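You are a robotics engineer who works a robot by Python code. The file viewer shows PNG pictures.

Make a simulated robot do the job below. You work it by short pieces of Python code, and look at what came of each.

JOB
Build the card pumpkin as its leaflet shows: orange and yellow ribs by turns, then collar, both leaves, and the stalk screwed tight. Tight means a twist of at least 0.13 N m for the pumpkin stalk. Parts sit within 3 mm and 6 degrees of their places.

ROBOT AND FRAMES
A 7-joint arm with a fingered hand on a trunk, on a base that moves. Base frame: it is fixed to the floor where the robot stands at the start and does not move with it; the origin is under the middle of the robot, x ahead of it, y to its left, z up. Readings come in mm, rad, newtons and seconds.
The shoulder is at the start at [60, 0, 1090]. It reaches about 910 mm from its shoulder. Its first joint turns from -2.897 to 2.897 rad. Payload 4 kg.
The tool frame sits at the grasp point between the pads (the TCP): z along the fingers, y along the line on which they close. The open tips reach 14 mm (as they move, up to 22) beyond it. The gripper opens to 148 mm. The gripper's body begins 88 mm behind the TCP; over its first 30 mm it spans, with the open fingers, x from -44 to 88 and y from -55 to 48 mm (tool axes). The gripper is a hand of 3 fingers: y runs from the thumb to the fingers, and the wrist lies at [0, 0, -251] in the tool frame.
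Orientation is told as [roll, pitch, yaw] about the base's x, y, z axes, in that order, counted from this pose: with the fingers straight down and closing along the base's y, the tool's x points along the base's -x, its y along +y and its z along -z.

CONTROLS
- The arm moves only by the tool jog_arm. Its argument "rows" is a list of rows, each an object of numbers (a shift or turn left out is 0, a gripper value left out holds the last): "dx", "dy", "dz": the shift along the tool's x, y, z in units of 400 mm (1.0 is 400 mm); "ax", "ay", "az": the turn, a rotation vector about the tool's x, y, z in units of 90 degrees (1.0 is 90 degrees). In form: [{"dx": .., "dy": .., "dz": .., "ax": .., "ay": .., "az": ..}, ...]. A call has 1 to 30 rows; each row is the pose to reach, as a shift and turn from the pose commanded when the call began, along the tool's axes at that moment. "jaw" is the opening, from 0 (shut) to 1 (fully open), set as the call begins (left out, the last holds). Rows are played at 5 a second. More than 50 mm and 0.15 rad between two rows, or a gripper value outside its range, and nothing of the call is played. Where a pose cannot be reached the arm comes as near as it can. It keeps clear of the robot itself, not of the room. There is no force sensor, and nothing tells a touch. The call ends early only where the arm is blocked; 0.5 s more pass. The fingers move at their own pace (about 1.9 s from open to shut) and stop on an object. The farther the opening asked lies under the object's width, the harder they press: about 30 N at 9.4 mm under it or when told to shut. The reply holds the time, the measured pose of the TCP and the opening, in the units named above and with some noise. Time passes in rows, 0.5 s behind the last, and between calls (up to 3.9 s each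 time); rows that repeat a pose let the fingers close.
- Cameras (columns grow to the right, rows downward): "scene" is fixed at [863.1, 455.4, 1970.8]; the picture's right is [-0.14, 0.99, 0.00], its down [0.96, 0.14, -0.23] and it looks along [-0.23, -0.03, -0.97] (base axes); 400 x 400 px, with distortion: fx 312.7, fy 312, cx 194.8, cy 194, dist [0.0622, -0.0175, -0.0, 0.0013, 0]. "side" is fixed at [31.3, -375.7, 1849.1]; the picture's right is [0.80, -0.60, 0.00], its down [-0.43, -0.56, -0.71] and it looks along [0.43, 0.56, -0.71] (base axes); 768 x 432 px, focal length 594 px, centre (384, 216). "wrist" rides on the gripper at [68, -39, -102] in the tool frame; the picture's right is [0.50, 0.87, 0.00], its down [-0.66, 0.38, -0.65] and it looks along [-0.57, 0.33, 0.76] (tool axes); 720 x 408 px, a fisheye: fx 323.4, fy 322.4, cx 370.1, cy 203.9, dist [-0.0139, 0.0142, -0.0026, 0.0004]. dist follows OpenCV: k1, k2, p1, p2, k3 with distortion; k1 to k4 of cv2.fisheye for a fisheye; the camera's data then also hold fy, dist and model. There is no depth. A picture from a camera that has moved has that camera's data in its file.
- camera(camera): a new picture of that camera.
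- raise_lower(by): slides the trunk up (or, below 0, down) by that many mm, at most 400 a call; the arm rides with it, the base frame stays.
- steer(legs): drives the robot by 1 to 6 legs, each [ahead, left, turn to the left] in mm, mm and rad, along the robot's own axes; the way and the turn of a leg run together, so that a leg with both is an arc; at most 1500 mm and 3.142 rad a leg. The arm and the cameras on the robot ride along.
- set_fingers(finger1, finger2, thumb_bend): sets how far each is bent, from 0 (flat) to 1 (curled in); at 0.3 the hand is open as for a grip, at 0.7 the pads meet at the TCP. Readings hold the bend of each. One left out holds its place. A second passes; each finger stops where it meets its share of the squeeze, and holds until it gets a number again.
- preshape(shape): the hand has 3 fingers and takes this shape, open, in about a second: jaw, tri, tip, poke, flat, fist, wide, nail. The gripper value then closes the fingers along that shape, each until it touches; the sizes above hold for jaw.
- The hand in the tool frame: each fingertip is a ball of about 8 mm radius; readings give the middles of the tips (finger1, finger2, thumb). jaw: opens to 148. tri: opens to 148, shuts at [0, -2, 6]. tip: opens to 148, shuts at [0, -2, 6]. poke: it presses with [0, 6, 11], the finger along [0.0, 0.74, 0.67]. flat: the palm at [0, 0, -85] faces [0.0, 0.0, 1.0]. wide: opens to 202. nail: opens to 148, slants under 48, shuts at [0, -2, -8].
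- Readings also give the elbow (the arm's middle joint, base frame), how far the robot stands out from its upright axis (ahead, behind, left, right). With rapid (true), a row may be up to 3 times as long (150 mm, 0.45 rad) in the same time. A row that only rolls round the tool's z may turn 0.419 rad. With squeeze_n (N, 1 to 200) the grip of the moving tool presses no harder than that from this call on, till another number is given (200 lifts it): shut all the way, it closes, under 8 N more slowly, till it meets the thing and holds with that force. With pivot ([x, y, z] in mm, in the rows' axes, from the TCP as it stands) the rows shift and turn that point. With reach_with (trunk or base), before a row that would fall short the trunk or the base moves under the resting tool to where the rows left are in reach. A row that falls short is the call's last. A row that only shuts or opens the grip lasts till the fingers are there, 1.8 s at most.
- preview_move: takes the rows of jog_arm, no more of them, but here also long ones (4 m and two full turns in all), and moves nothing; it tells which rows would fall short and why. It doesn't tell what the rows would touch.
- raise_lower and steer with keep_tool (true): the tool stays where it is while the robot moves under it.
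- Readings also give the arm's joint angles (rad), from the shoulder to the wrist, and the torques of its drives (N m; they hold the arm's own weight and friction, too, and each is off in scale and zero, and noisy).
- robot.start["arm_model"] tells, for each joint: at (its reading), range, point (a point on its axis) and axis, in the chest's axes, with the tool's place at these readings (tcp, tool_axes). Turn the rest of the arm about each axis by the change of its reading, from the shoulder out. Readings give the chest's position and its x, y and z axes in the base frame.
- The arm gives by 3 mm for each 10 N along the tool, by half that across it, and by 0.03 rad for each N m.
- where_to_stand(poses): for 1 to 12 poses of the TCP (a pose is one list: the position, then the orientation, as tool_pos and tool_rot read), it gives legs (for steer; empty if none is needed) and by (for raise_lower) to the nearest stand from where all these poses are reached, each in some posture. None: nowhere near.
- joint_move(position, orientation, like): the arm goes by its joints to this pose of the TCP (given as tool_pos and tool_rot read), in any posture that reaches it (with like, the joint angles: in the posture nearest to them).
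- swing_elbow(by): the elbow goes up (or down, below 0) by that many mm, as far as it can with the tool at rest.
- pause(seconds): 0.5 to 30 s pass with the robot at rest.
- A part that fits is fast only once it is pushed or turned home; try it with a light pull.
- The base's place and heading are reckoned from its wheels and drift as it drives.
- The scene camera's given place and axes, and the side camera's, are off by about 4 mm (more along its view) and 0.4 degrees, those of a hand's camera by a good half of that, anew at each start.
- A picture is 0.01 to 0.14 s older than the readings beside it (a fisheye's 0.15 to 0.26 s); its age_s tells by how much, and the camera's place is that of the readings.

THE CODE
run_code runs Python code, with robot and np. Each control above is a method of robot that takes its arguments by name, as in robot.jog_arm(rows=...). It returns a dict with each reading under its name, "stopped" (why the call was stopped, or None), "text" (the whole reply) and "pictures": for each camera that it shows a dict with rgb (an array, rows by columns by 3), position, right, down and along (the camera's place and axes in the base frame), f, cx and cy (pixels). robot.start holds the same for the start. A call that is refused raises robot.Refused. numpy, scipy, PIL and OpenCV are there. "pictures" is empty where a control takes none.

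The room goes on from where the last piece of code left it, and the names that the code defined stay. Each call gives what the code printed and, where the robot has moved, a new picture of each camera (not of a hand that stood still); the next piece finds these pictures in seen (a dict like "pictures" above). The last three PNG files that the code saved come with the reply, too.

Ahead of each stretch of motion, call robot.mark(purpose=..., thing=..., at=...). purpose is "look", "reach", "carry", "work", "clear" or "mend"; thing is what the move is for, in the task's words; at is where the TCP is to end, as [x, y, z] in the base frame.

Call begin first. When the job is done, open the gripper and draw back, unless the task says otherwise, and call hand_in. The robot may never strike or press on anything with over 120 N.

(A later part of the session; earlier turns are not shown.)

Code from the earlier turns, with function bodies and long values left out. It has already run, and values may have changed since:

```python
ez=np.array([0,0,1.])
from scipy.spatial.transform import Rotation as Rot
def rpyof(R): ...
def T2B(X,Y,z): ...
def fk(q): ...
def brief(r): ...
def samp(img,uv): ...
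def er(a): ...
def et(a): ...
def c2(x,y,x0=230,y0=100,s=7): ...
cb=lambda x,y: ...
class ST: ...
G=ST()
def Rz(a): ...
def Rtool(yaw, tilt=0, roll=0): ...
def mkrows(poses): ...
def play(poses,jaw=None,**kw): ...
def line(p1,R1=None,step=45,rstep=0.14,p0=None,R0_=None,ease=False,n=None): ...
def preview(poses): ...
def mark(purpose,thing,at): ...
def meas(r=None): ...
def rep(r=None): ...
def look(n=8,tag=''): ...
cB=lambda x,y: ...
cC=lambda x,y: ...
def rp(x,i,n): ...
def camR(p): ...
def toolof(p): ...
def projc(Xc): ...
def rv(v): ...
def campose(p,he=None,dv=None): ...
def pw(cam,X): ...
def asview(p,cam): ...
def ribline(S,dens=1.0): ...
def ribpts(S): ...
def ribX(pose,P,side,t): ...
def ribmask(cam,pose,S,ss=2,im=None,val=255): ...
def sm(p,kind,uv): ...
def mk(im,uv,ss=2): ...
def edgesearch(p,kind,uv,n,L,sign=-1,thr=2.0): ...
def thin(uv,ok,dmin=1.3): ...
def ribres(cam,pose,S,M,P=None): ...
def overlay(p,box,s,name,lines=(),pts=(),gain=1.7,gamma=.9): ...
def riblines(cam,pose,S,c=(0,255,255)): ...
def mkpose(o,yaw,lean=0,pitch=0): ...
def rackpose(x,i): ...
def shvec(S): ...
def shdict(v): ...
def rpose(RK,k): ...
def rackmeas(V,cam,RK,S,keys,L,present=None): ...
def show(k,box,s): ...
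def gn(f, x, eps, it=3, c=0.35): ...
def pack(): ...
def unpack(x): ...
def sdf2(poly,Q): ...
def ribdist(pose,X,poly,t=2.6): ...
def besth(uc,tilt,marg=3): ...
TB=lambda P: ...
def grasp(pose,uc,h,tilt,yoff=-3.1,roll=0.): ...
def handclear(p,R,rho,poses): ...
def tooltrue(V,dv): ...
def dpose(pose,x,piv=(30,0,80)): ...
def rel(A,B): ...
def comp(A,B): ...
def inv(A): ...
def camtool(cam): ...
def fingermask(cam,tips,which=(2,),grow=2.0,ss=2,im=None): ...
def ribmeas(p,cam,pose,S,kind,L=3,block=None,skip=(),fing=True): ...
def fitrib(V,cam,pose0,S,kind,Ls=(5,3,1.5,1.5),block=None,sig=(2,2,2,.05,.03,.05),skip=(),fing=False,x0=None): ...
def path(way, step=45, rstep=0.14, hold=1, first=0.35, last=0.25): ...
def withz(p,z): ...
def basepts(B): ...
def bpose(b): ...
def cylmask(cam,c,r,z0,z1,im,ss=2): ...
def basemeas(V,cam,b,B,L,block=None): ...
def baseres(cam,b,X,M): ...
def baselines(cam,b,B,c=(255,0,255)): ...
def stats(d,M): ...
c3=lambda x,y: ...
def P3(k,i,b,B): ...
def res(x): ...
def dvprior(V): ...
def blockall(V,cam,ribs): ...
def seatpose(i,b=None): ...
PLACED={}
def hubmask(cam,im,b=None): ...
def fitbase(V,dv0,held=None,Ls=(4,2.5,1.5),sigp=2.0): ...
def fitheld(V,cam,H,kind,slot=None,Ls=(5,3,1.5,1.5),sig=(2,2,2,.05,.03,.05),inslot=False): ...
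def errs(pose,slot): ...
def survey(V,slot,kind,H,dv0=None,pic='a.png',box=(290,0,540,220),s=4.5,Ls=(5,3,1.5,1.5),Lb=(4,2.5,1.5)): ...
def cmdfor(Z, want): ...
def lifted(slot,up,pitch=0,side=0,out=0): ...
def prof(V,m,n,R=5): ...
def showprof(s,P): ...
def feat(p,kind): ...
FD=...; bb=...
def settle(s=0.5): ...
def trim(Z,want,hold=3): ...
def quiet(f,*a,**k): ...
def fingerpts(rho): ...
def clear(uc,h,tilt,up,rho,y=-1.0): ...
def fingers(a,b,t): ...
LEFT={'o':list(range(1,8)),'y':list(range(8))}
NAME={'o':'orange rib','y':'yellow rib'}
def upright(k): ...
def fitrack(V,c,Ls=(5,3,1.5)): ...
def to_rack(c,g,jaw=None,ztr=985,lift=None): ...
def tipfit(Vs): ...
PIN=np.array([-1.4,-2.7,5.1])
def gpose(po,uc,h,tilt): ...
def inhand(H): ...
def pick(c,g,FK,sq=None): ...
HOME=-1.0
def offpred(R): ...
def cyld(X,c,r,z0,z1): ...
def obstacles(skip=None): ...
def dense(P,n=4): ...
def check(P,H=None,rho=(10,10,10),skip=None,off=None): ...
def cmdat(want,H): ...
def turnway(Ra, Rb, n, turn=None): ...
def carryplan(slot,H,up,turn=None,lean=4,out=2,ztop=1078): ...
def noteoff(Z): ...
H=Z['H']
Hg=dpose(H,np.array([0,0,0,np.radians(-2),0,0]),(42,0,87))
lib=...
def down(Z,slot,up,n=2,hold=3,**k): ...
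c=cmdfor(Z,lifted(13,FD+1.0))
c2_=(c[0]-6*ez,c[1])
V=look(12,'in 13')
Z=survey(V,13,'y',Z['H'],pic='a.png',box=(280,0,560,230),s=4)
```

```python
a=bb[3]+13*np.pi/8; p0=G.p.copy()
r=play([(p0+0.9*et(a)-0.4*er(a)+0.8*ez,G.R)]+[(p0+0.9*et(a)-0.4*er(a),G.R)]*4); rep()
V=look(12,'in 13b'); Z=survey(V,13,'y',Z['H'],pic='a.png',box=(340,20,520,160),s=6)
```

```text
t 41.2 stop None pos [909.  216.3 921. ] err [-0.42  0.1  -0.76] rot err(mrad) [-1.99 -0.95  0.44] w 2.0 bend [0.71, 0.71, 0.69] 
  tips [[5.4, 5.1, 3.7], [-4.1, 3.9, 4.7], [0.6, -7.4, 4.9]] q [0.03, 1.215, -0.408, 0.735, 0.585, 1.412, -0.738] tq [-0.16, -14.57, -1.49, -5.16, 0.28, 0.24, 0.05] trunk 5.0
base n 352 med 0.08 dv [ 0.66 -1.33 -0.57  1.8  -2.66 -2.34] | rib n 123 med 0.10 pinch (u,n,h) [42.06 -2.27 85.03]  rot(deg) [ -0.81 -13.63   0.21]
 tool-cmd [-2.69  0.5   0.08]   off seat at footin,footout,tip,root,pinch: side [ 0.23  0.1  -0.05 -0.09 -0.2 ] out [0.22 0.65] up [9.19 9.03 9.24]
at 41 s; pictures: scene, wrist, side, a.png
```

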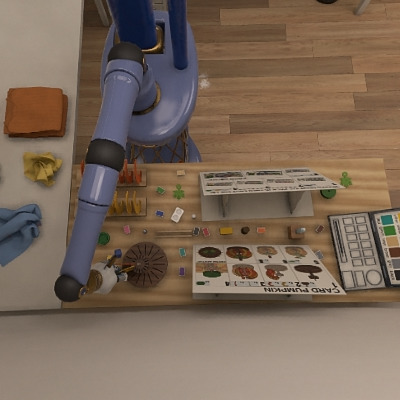

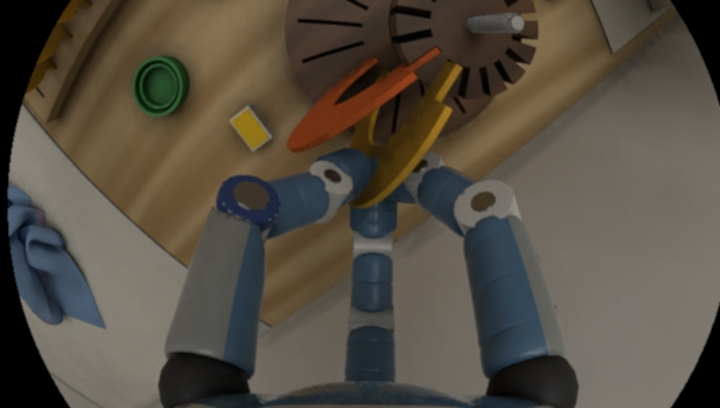

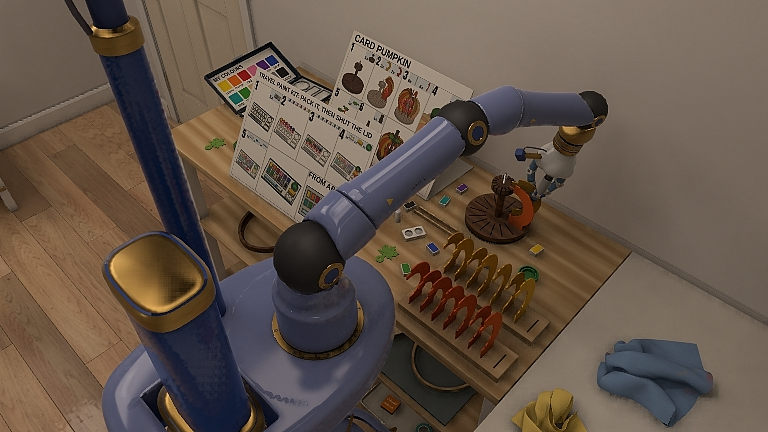

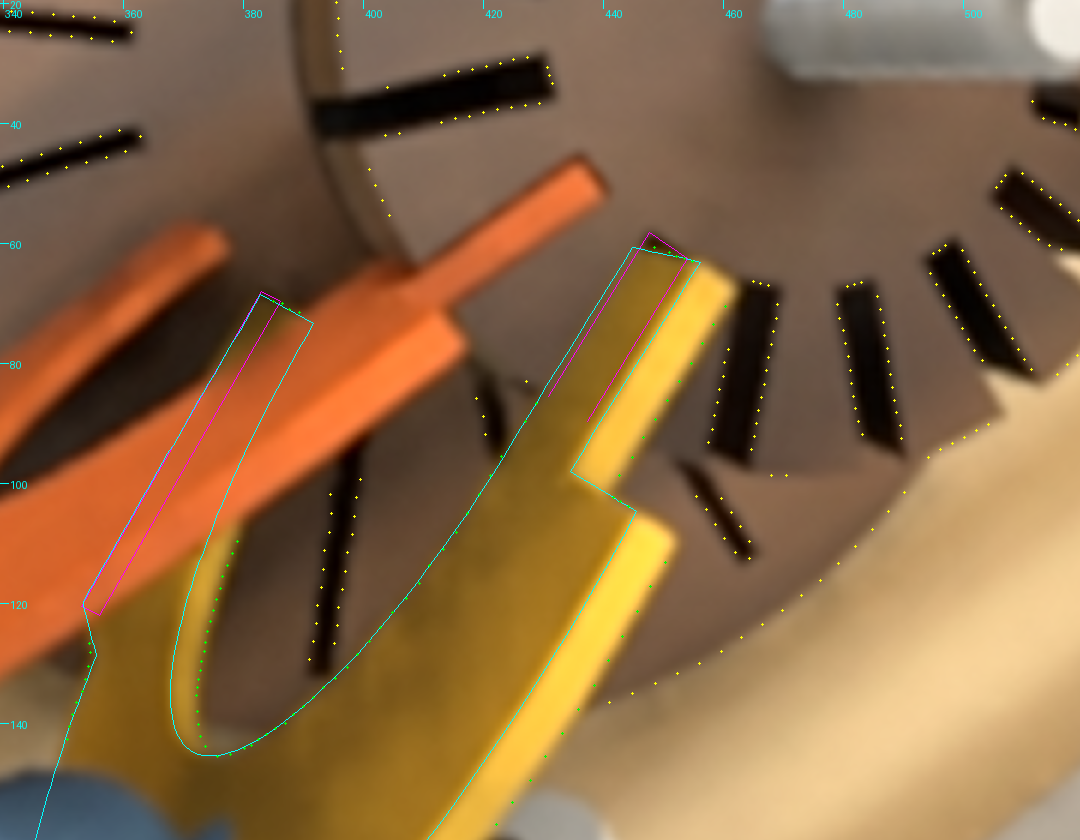

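```python
p0=G.p.copy()+0.2*et(a)-0.2*er(a)
r=play([(p0-3*ez,G.R)]+[(p0-7*ez,G.R)]*4); rep()
V=look(12,'in 13c'); Z=survey(V,13,'y',Z['H'],pic='a.png',box=(280,0,560,230),s=4)
```

```text
t 42.3 stop None pos [908.4 217.1 915.1] err [-1.1   0.63  0.34] rot err(mrad) [-1.02 -2.63 -0.04] w 2.0 bend [0.71, 0.71, 0.69] 
  tips [[5.4, 5.1, 3.7], [-4.1, 3.9, 4.7], [0.6, -7.4, 4.9]] q [0.03, 1.222, -0.405, 0.744, 0.586, 1.396, -0.744] tq [0.08, -14.7, -1.7, -5.23, 0.04, 0.32, 0.03] trunk 5.0
base n 349 med 0.08 dv [-0.68 -0.35 -1.4   1.26 -0.85 -2.77] | rib n 107 med 0.09 pinch (u,n,h) [42.06 -2.37 85.08]  rot(deg) [ -1.12 -13.36   0.76]
 tool-cmd [-3.42  0.38 -0.16]   off seat at footin,footout,tip,root,pinch: side [ 0.72  0.16  0.12 -0.03 -0.56] out [-0.69  0.26] up [2.12 1.76 2.23]
at 42 s; pictures: scene, wrist, side, a.png
```

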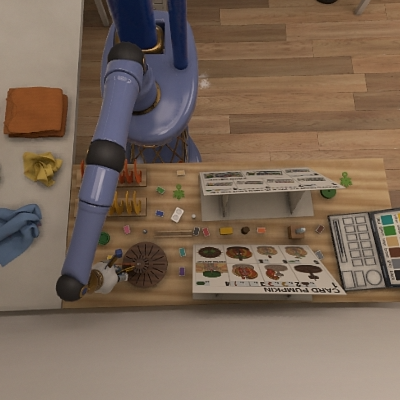

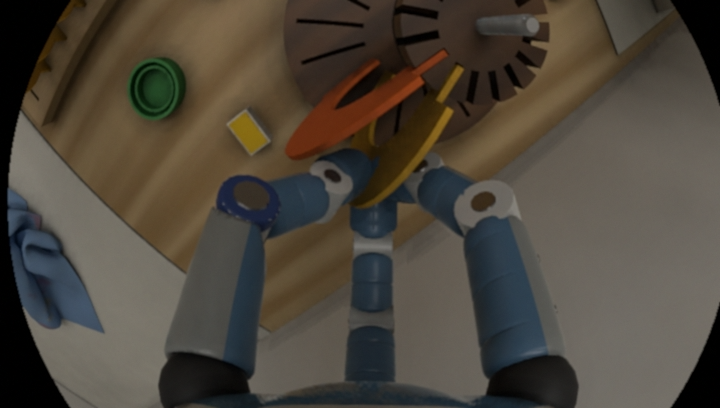

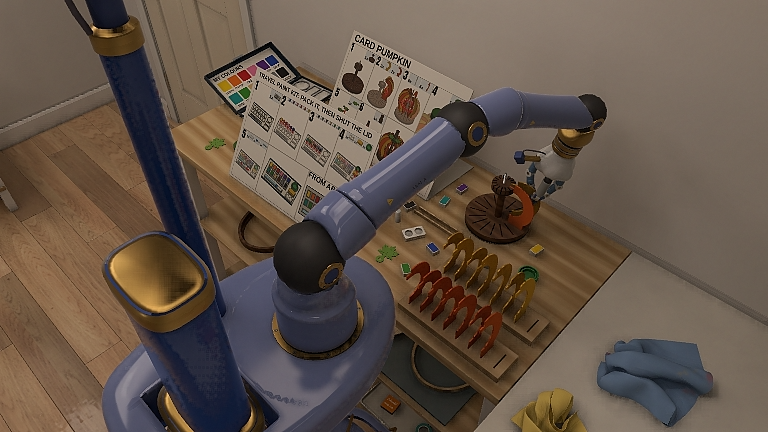

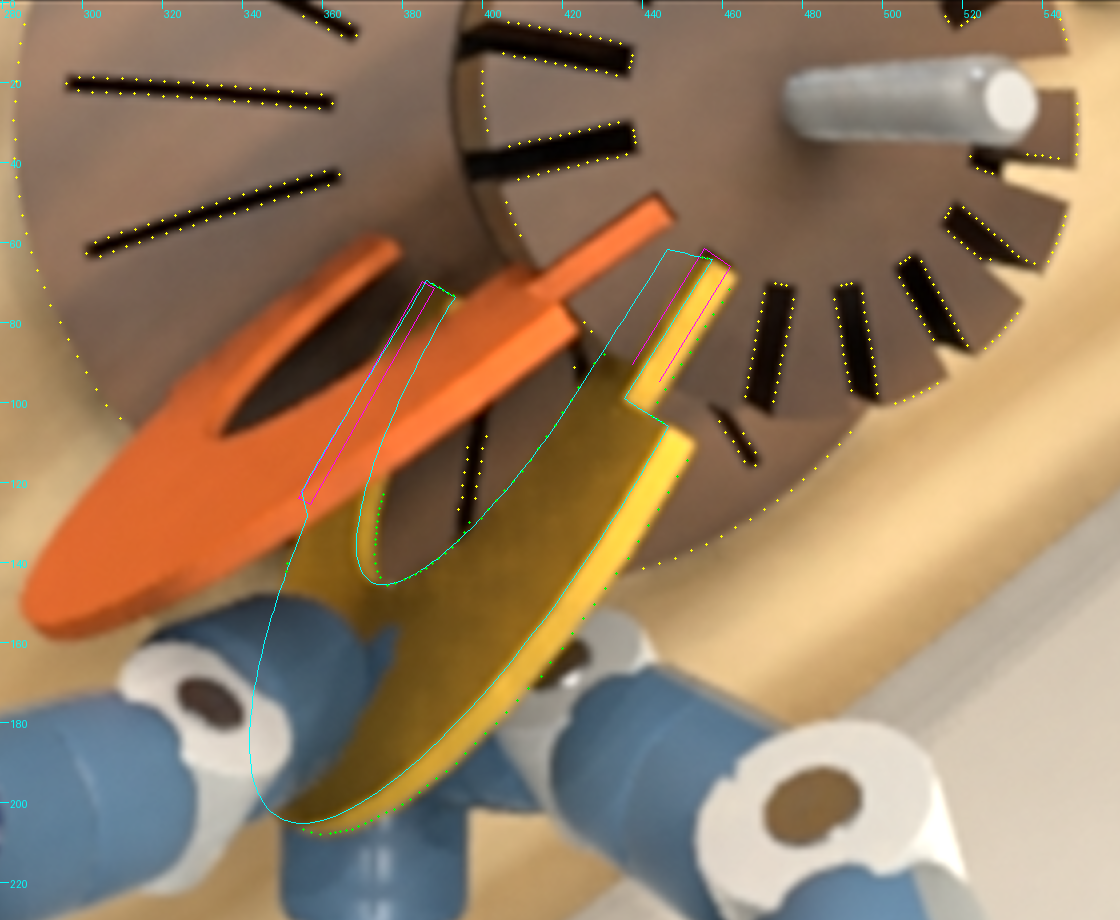

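```python
lib=r'''
def release(Z,slot,kind,jaw=0.095,shift=1.2,pic='a.png'):
    a=bb[3]+slot*np.pi/8; s=shift-Z['E'][4,1]; p=G.p+s*et(a); mark('clear',NAME[kind],p+60*ez)
    play([(p,G.R)]*4,jaw=jaw); rep(); V=look(8,'released %d'%slot)
    FB=fitbase(V,dvprior(V),Z['H']); H=rel(camtool(FB['cam']),lifted(slot,HOME,out=-.2))
    Y=survey(V,slot,kind,H,FB['dv'],pic=pic,box=(280,0,560,230),s=3.5,Ls=(4,2,1.5),Lb=(1.5,))
    T=Y['T']; rho=[np.hypot(*t[:2]) for t in V['r']['fingertips']]
    print('finger clearance to neighbours',handclear(T[0]+T[1]@(PIN*[1,0,0]),T[1],rho,[seatpose(i) for i in PLACED]) if PLACED else None)
    return Y
'''
open('lib17.py','w').write(lib); exec(lib)
Y=release(Z,13,'y')
```

```text
t 43.6 stop None pos [910.3 216.4 915.2] err [-0.72 -0.96  0.44] rot err(mrad) [-1.99 -0.95  0.44] w 13.6 bend [0.68, 0.68, 0.66] 
  tips [[9.8, 7.1, 5.2], [-9.2, 8.5, 4.1], [-0.2, -14.5, 5.1]] q [0.031, 1.229, -0.405, 0.73, 0.586, 1.403, -0.74] tq [-0.06, -14.5, -1.57, -5.32, 0.28, 0.19, 0.05] trunk 5.0
base n 343 med 0.08 dv [-1.24 -1.61 -0.63  0.53  1.08 -2.27] | rib n 103 med 0.10 pinch (u,n,h) [41.18 -1.65 87.95]  rot(deg) [ -0.99 -13.73   0.77]
 tool-cmd [-3.79 -0.4  -0.37]   off seat at footin,footout,tip,root,pinch: side [ 0.79  0.25  0.44  0.29 -0.23] out [1.35 1.55] up [-1.28 -1.35 -1.25]
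finger clearance to neighbours [20.94 29.05  0.79]
at 44 s; pictures: scene, wrist, side, a.png
```

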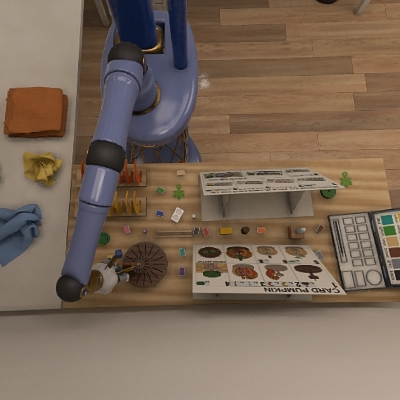

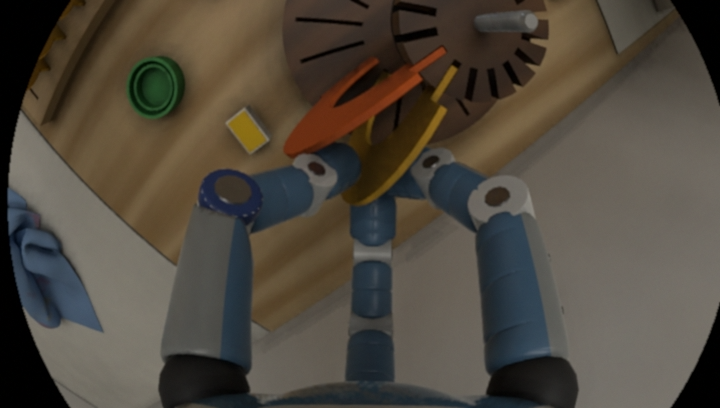

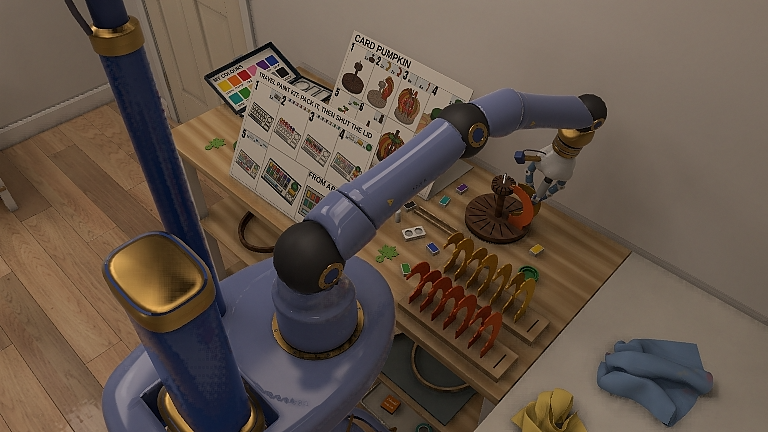

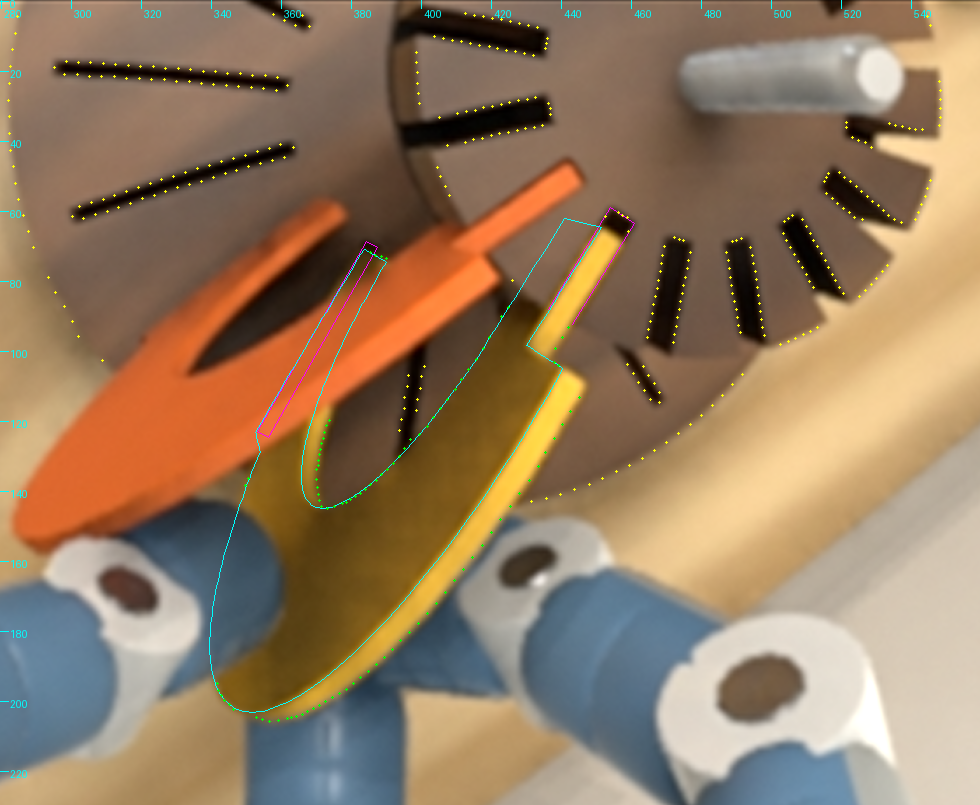

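```python
p=G.p+1.5*et(a); r=play([(p,G.R),(p+4*ez+1*er(a),G.R)]+[(p+12*ez+3*er(a),G.R)]*4); rep()
V=look(8,'rise 13'); FB=fitbase(V,dvprior(V),None); Hs_=rel(camtool(FB['cam']),Y['pose'])
Y2=survey(V,13,'y',Hs_,FB['dv'],pic='a.png',box=(280,0,560,230),s=3.5,Ls=(4,2,1.5),Lb=(1.5,))
```

```text
t 44.9 stop None pos [914.5 215.4 927.9] err [ 0.67 -0.12  1.14] rot err(mrad) [-1.99 -0.95  0.44] w 15.0 bend [0.67, 0.67, 0.66] 
  tips [[13.6, 7.1, 5.7], [-13.0, 7.1, 5.9], [0.0, -14.9, 6.1]] q [0.044, 1.232, -0.405, 0.679, 0.581, 1.443, -0.723] tq [-0.09, -14.23, -1.28, -5.61, 0.28, 0.23, 0.05] trunk 5.0
base n 356 med 0.10 dv [ 0.38 -0.36 -0.9   0.92 -3.17 -2.99] | rib n 106 med 0.14 pinch (u,n,h) [ 44.43   0.43 101.22]  rot(deg) [ -0.79 -14.03   0.78]
 tool-cmd [-3.01  0.05 -0.05]   off seat at footin,footout,tip,root,pinch: side [0.75 0.22 0.83 0.69 0.14] out [1.64 1.28] up [-2.47 -2.33 -2.51]
at 45 s; pictures: scene, wrist, side, a.png
```

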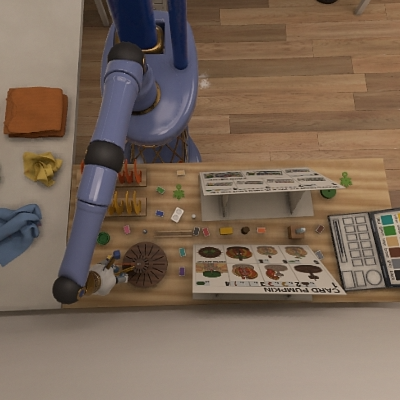

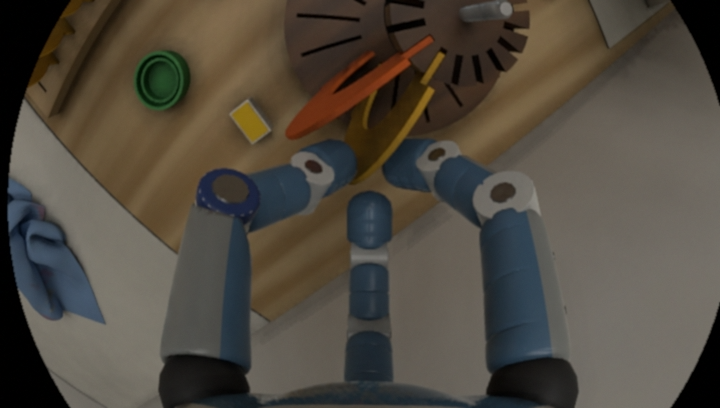

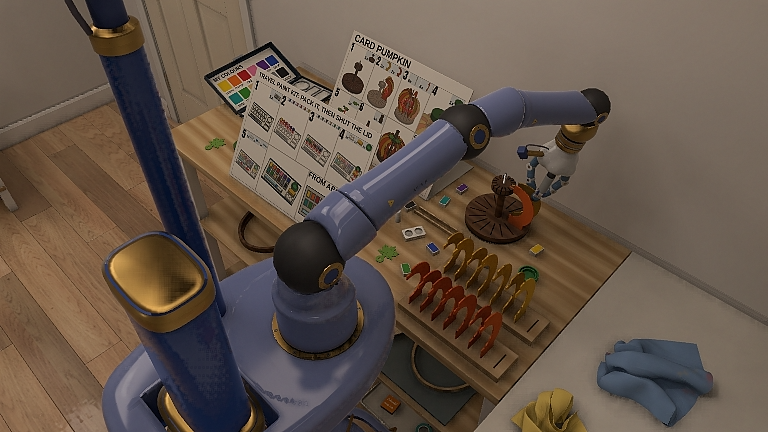

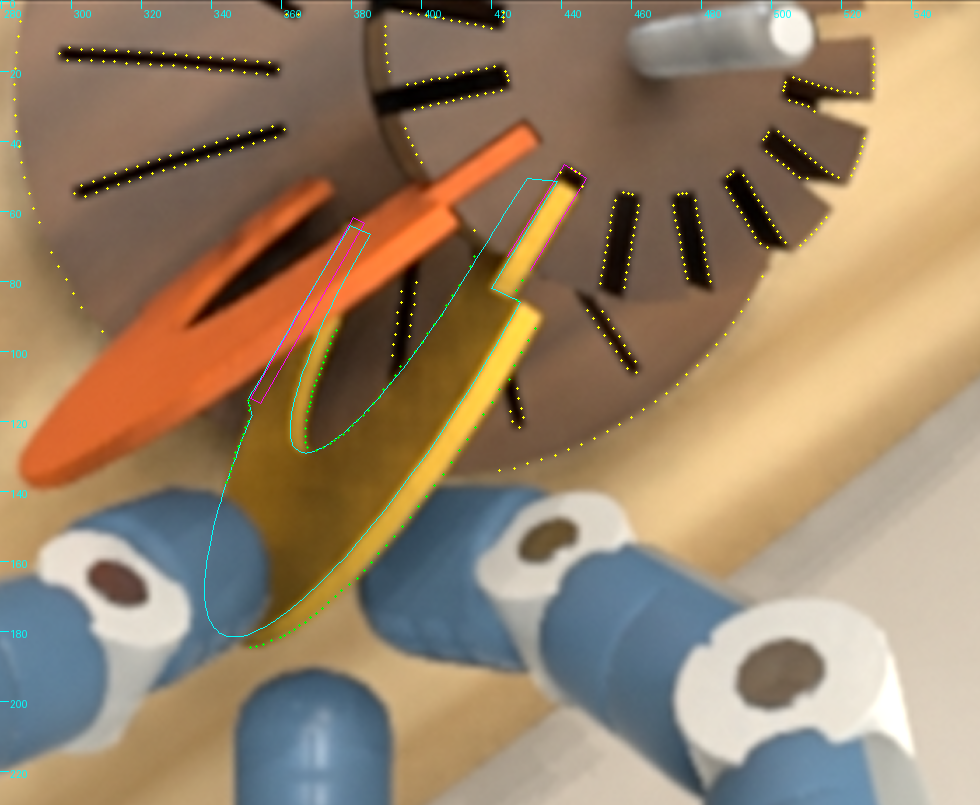

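```python
lib=r'''
GRIP={14:(41.5,88.5,5),15:(41,89,1),0:(41,89,0),1:(41,89,1),2:(41.5,88.5,5),3:(43,87,12)}
DH=[np.array([0.,0.,0.,0.,0.,0.])]
def predH(g,sq=True):
    # the firm grip draws the rib 2 mm toward the palm and leaves it in a plane of its own
    u=mkpose([0,0,0],0); T=gpose(u,*g); H=rel(T,u); Hm=dpose(H,np.array([0.6,2.3,1.9,np.radians(-0.6),np.radians(0.3),np.radians(0.5)]),(g[0],0,g[1])); return Hm
def fetch(c,slot,g=None,turn=None,lean=4,back=None,**kw):
    g=g or GRIP[slot]; k=(c,LEFT[c][0]); p,R=gpose(upright(k),*g); pre=p+42*ez-ROFF
    mark('reach',NAME[c],p)
    w1=withz(G.p,max(985,G.p[2]+10)); w2=withz(pre,985); Rs=turnway(G.R,R,3,back); way=[(w1,G.R,18)]+[(w1+(w2-w1)*j/3,Rs[j-1],0) for j in(1,2)]+[(w2,R,30),(pre,R)]
    P=path(way,hold=3,first=.3); w,re=check(P,None,(15,15,15)); t=robot.preview_move(rows=mkrows(P[:30]))['text']
    assert t.startswith('every row'),t
    r=play(P); V=look(8,'pre %s%d'%k); FK=fitrack(V,c); assert FK['sc']>80 and np.abs(FK['T'][0]-V['cmd'][0]-ROFF).max()<4.5
    pick(c,g,FK); LEFT[c].pop(0); return predH(g)
ROFF=np.array([-1.5,-2.5,0])
def carry(c,slot,H,turn=None,lean=4,up=None,**kw):
    P=carryplan(slot,H,FD+6 if up is None else up,turn,lean,**kw); w,re=check(P,H); t=robot.preview_move(rows=mkrows(P[:30]))['text']
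    assert t.startswith('every row'),t
    assert re<659 and min(v[0] for k,v in w.items() if k[0]=='rib')>4
    mark('carry',NAME[c],P[-1][0]-18*ez); play(P); rep()
    V=look(12,'hover %d'%slot); Z=survey(V,slot,c,H,pic='a.png',box=(280,0,560,230),s=3.5,Ls=(8,5,3,1.5,1.5),Lb=(5,3,1.5)); noteoff(Z); return Z
'''
open('lib18.py','w').write(lib); exec(lib)
PLACED[13]='y'; print(inhand(predH((43,87,15))))
H=fetch('o',14); Z=carry('o',14,H)
```

```text
pinch (u,n,h) [42.39 -2.27 85.07]  rot(deg) [  0.66 -14.7   -0.42]
rows 16 reach 649 {('hand', 'placed'): (1.9, 937), ('hand', 'hub'): (27.0, 931), ('hand', 'rack'): (12.0, 953)}
rack fit: own inliers 157 n 324 med 0.16 leans [ 2.95 -1.61  1.63  1.46] tool-cmd [-3.22 -3.54 -1.47] [-3.67  2.44  1.38]
t 50.8 stop None pos [602.8  28.9 911.1] err [ 0.27 -2.42 -0.75] rot err(mrad) [-2.8   3.32  2.51] w 2.0 bend [0.7, 0.71, 0.69] 
  tips [[6.5, 3.2, 5.3], [-4.5, 3.6, 5.6], [0.7, -9.8, 5.7]] q [0.267, 0.482, -0.347, 2.229, 0.215, 0.541, -2.349] tq [0.07, -7.78, -0.9, -3.23, 0.03, -0.03, 0.06] trunk 5.0
rows 21 reach 650 {('hand', 'rack'): (-1.5, 913), ('hand', 'hub'): (22.7, 932), ('rib', 'rack'): (17.2, 1038), ('rib', 'hub'): (6.0, 932), ('hand', 'placed'): (6.2, 932), ('rib', 'placed'): (7.5, 932)}
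t 55.1 stop None pos [929.9 237.9 931.7] err [ 0.82  0.2  -0.62] rot err(mrad) [4.09 1.   0.63] w 2.6 bend [0.71, 0.71, 0.69] 
  tips [[5.0, 3.8, 4.8], [-4.0, 4.4, 4.4], [0.1, -7.9, 5.2]] q [-0.035, 1.208, -0.363, 0.682, 0.412, 1.351, -0.977] tq [-0.02, -14.83, -1.36, -5.19, 0.06, 0.0, 0.03] trunk 5.0
base n 217 med 0.10 dv [-0.76 -1.91 -0.59  0.6  -0.67 -0.58] | rib n 139 med 0.18 pinch (u,n,h) [42.09 -1.34 87.01]  rot(deg) [ 1.16 -6.71 -0.93]
 tool-cmd [-2.61 -1.32 -1.35]   off seat at footin,footout,tip,root,pinch: side [-2.51 -2.22 -1.59 -1.51 -1.28] out [ 3.29 -0.51] up [14.75 16.17 14.19]
at 55 s; pictures: scene, wrist, side, a.png
```

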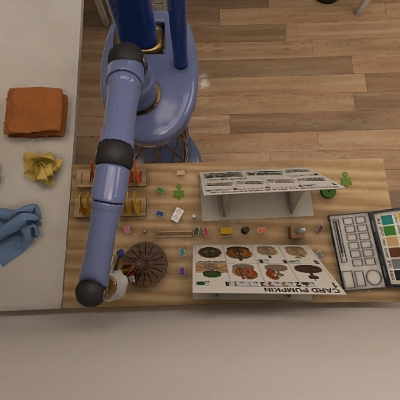

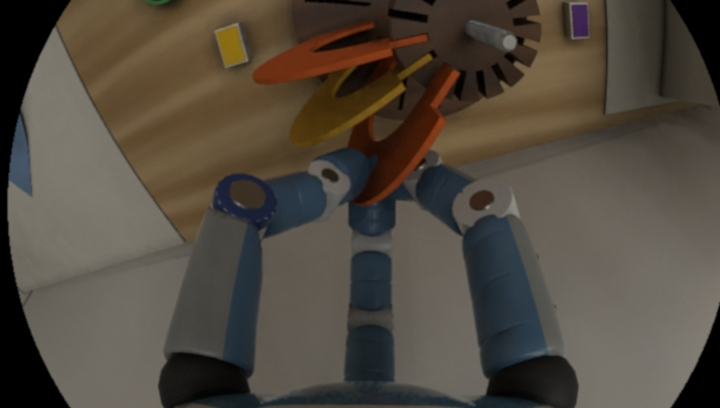

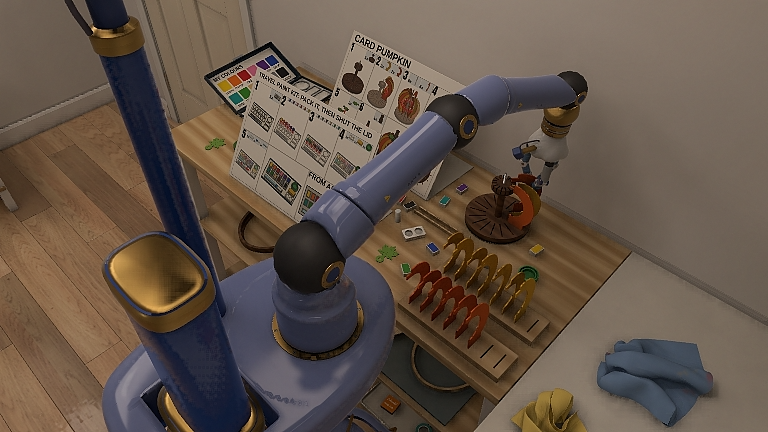

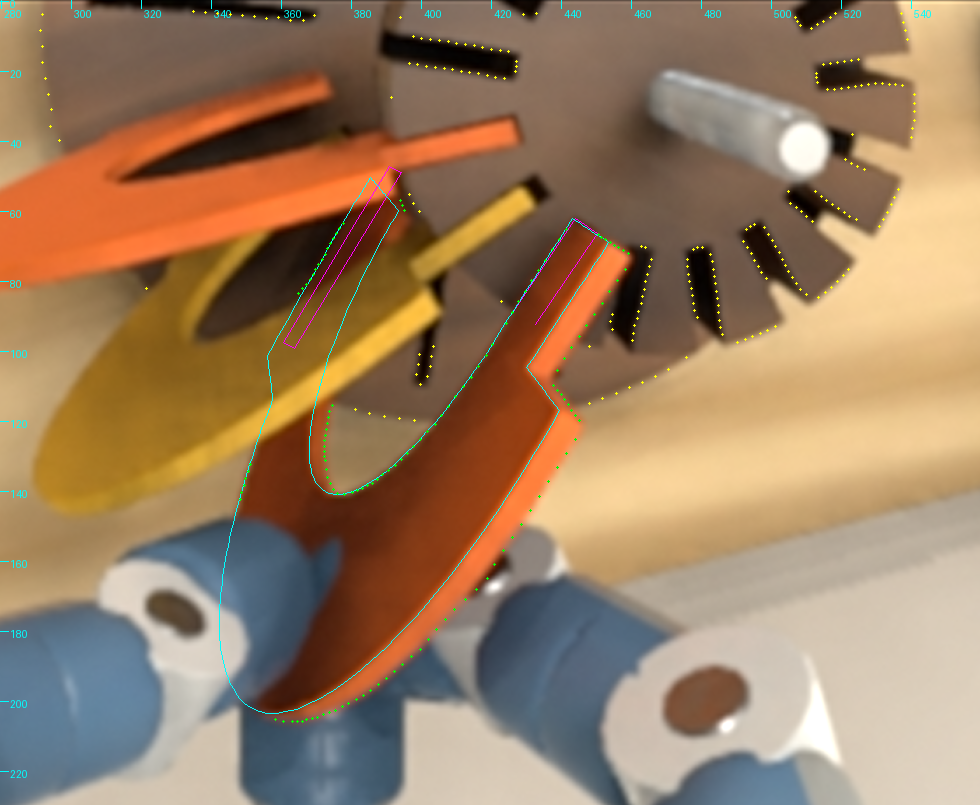

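```python
def sv(slot,c,Z,tag,pic='a.png',**k):
    V=look(12,'%s %d'%(tag,slot)); return survey(V,slot,c,Z['H'],pic=pic,box=(280,0,560,230),s=3.5,**k)
down(Z,14,FD+1.8,n=1); rep(); Z=sv(14,'o',Z,'trim')
```

```text
move [ 1.14  0.62 -2.26] [29.3  22.43 -7.15]
t 56.0 stop None pos [930.3 238.9 930.5] err [0.08 0.58 0.44] rot err(mrad) [-2.8  -0.87  0.28] w 2.6 bend [0.71, 0.71, 0.69] 
  tips [[5.0, 3.8, 4.8], [-4.0, 4.4, 4.4], [0.1, -7.9, 5.2]] q [-0.012, 1.244, -0.351, 0.609, 0.424, 1.403, -0.963] tq [-0.11, -14.67, -1.28, -5.54, 0.11, 0.09, 0.05] trunk 5.0
base n 229 med 0.10 dv [-0.38 -1.97 -0.67  0.81 -0.24 -1.73] | rib n 139 med 0.21 pinch (u,n,h) [42.   -1.49 87.23]  rot(deg) [ 1.22 -6.78 -1.05]
 tool-cmd [-3.51 -0.09 -0.36]   off seat at footin,footout,tip,root,pinch: side [0.05 0.08 0.54 0.54 0.54] out [-0.69 -1.34] up [14.4  14.65 14.31]
at 56 s; pictures: scene, wrist, side, a.png
```

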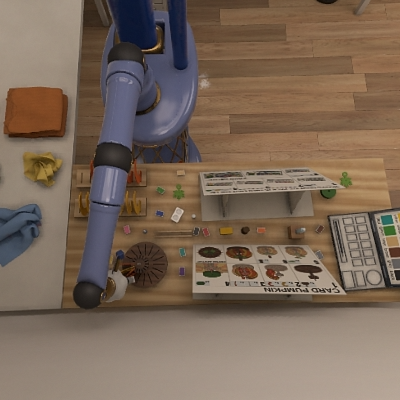

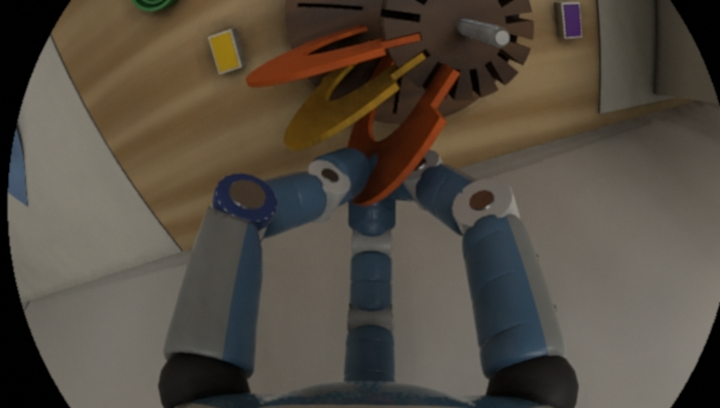

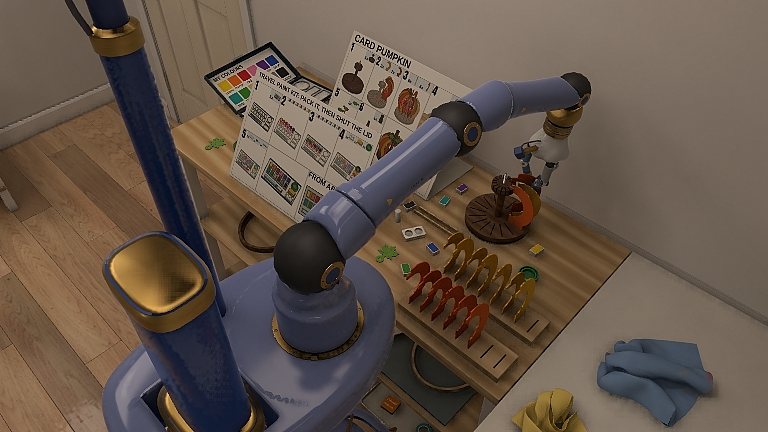

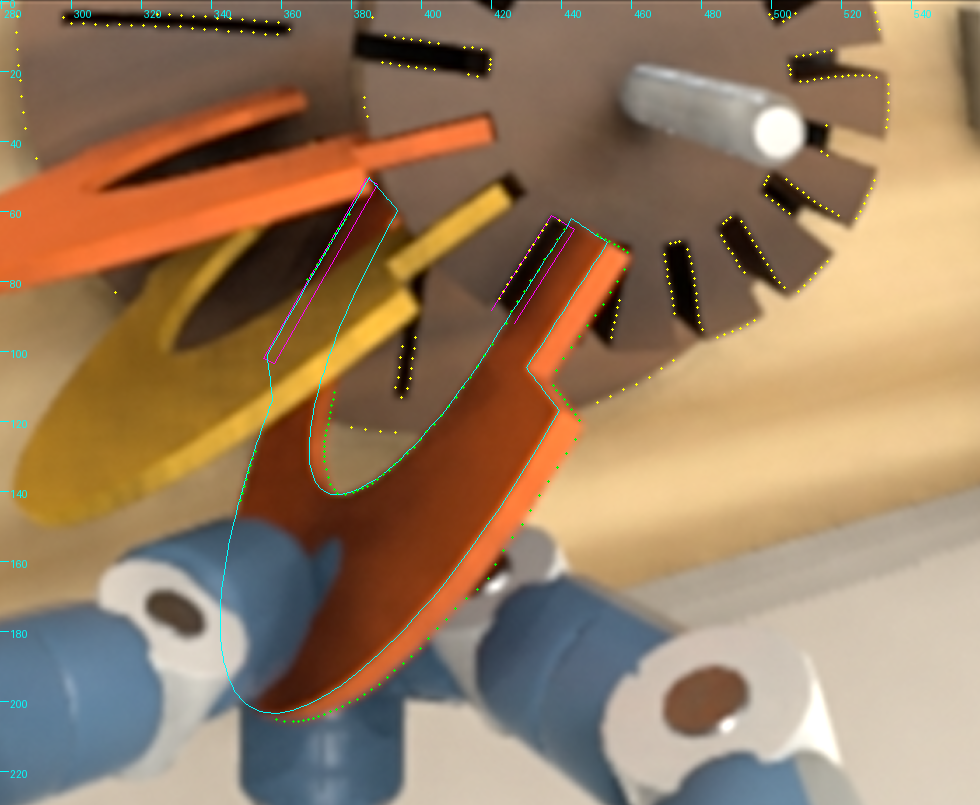

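```python
lib=r'''
def insert(Z,slot,c,up,side=.15,out=.1):
    q=cmdfor(Z,lifted(slot,FD+1.0,side=side,out=out)); D=FD+1.0-up; mark('work',NAME[c],q[0]-D*ez)
    zs=[0,2.0,4.5]+([D] if D<8.5 else [7.5,D]); P=[(q[0]-z*ez,q[1]) for z in zs]
    play(P+P[-1:]*3); rep(); Y=sv(slot,c,Z,'in'); Y['in']=Y['E'][:3,2].max()<up+2.4 and Y['E'][2,2]<8.5
    print('IN' if Y['in'] else 'NOT IN'); return Y
'''
open('lib19.py','w').write(lib); exec(lib)
Z=insert(Z,14,'o',4.0)
```

```text
t 57.7 stop None pos [930.2 236.8 918.7] err [-0.9  -0.31 -0.71] rot err(mrad) [-1.99 -0.49  2.52] w 2.6 bend [0.71, 0.71, 0.69] 
  tips [[5.0, 3.8, 4.8], [-4.0, 4.4, 4.4], [0.1, -7.9, 5.2]] q [-0.003, 1.262, -0.342, 0.607, 0.429, 1.388, -0.972] tq [-0.09, -15.0, -1.35, -5.4, 0.04, 0.16, 0.02] trunk 5.0
base n 223 med 0.10 dv [-0.13 -1.24 -0.65  0.81 -0.41 -0.68] | rib n 96 med 0.13 pinch (u,n,h) [41.99 -1.51 87.05]  rot(deg) [ 0.75 -6.42 -0.32]
 tool-cmd [-3.78 -0.75 -0.78]   off seat at footin,footout,tip,root,pinch: side [ 0.92  0.4   0.12 -0.02 -0.48] out [-0.31  0.38] up [4.04 3.78 4.13]
IN
at 58 s; pictures: scene, wrist, side, a.png
```

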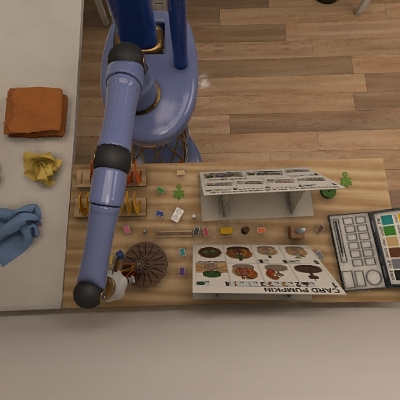

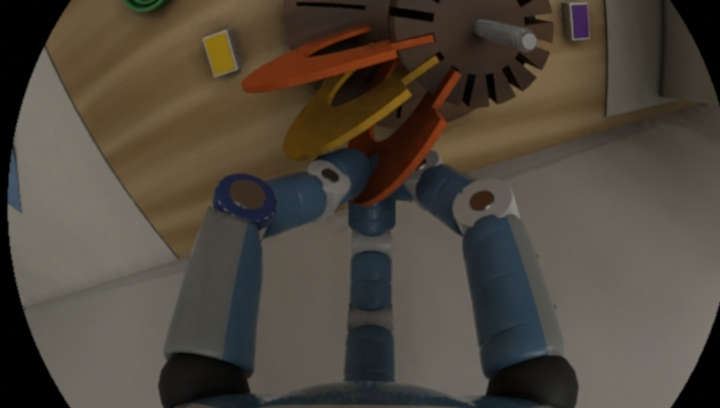

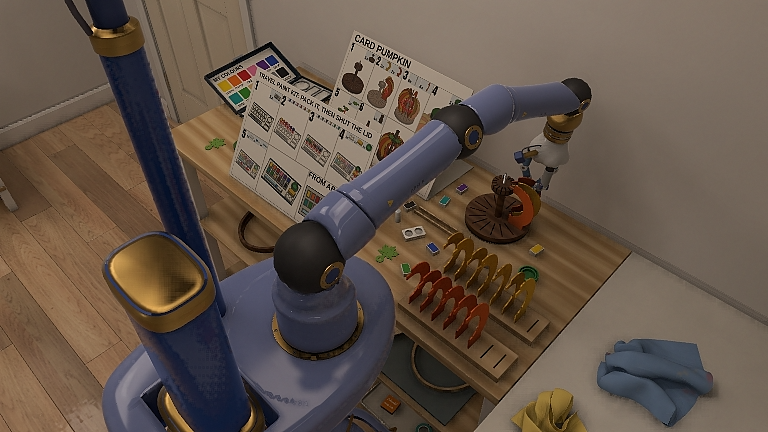

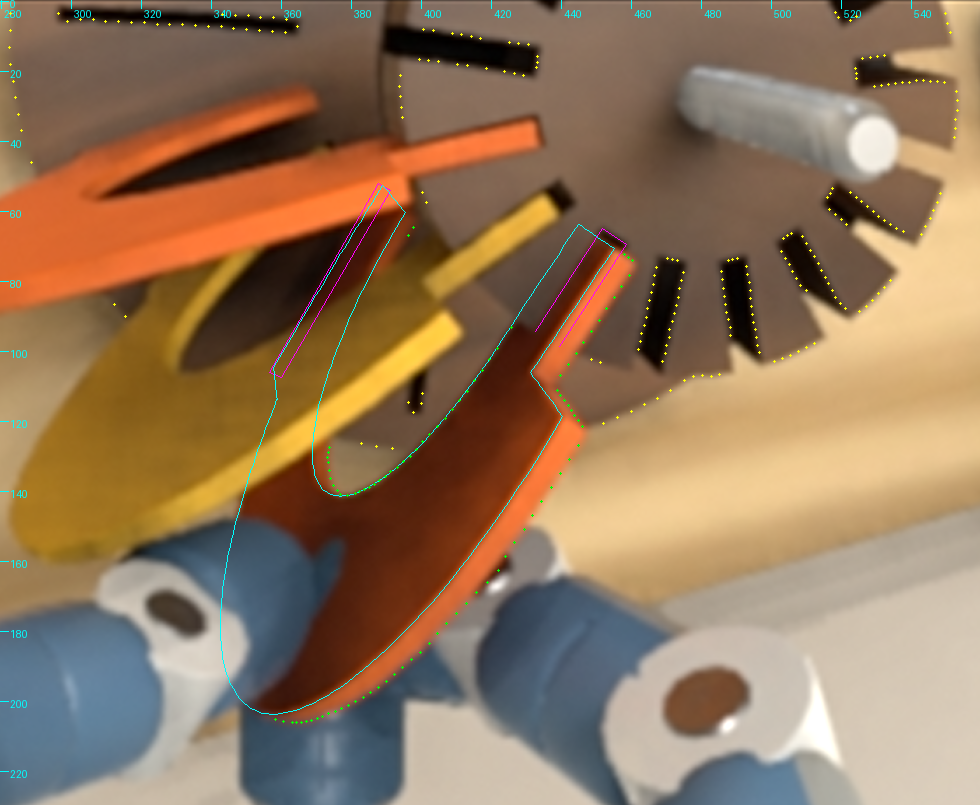

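```python
lib=r'''
def release(Z,slot,kind,jaw=0.095,side=1.6,pic='a.png'):
    sp=seatpose(slot); T=Z['T']; now=sp[1][:,1]@(T[0]+T[1]@PIN-sp[0]); p=G.p+(side-now)*sp[1][:,1]; mark('clear',NAME[kind],p+60*ez)
    play([(p,G.R)]*4,jaw=jaw); rep(); V=look(8,'released %d'%slot)
    FB=fitbase(V,dvprior(V),Z['H']); H=rel(camtool(FB['cam']),lifted(slot,HOME+1,out=.2))
    Y=survey(V,slot,kind,H,FB['dv'],pic=pic,box=(280,0,560,230),s=3.5,Ls=(6,4,2,1.5),Lb=(1.5,))
    T=Y['T']; rho=[np.hypot(*t[:2]) for t in V['r']['fingertips']]; Tp=T[0]+T[1]@(PIN-[0,-3.1,5.6])
    print('finger clearance: neighbours',handclear(Tp,T[1],rho,[seatpose(i) for i in PLACED if i!=slot]),'own',handclear(Tp,T[1],rho,[Y['pose']]))
    Y['home']=Y['E'][:3,2].max()<0.3
    if Y['home']: PLACED[slot]=kind
    print('HOME' if Y['home'] else 'NOT HOME'); return Y
'''
open('lib20.py','w').write(lib); exec(lib)
Y=release(Z,14,'o')
```

```text
t 59.0 stop None pos [932.  240.8 919.5] err [-1.3   0.8   0.09] rot err(mrad) [-1.99 -0.49  2.52] w 13.4 bend [0.68, 0.69, 0.66] 
  tips [[10.4, 4.9, 4.6], [-9.3, 6.6, 4.9], [-0.3, -14.5, 5.5]] q [-0.002, 1.278, -0.342, 0.576, 0.429, 1.403, -0.962] tq [-0.02, -14.62, -1.18, -5.61, 0.17, 0.11, 0.05] trunk 5.0
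base n 215 med 0.09 dv [ 0.57 -1.06 -0.92  0.69  0.23 -3.05] | rib n 85 med 0.09 pinch (u,n,h) [41.71  0.67 92.48]  rot(deg) [ 1.32 -6.68 -1.38]
 tool-cmd [-4.23 -0.66 -0.72]   off seat at footin,footout,tip,root,pinch: side [0.48 0.74 0.36 0.43 0.71] out [0.06 0.19] up [-1.57 -1.62 -1.56]
finger clearance: neighbours [24.16 31.36  2.4 ] own [ 0.44 -0.06  1.43]
HOME
at 59 s; pictures: scene, wrist, side, a.png
```

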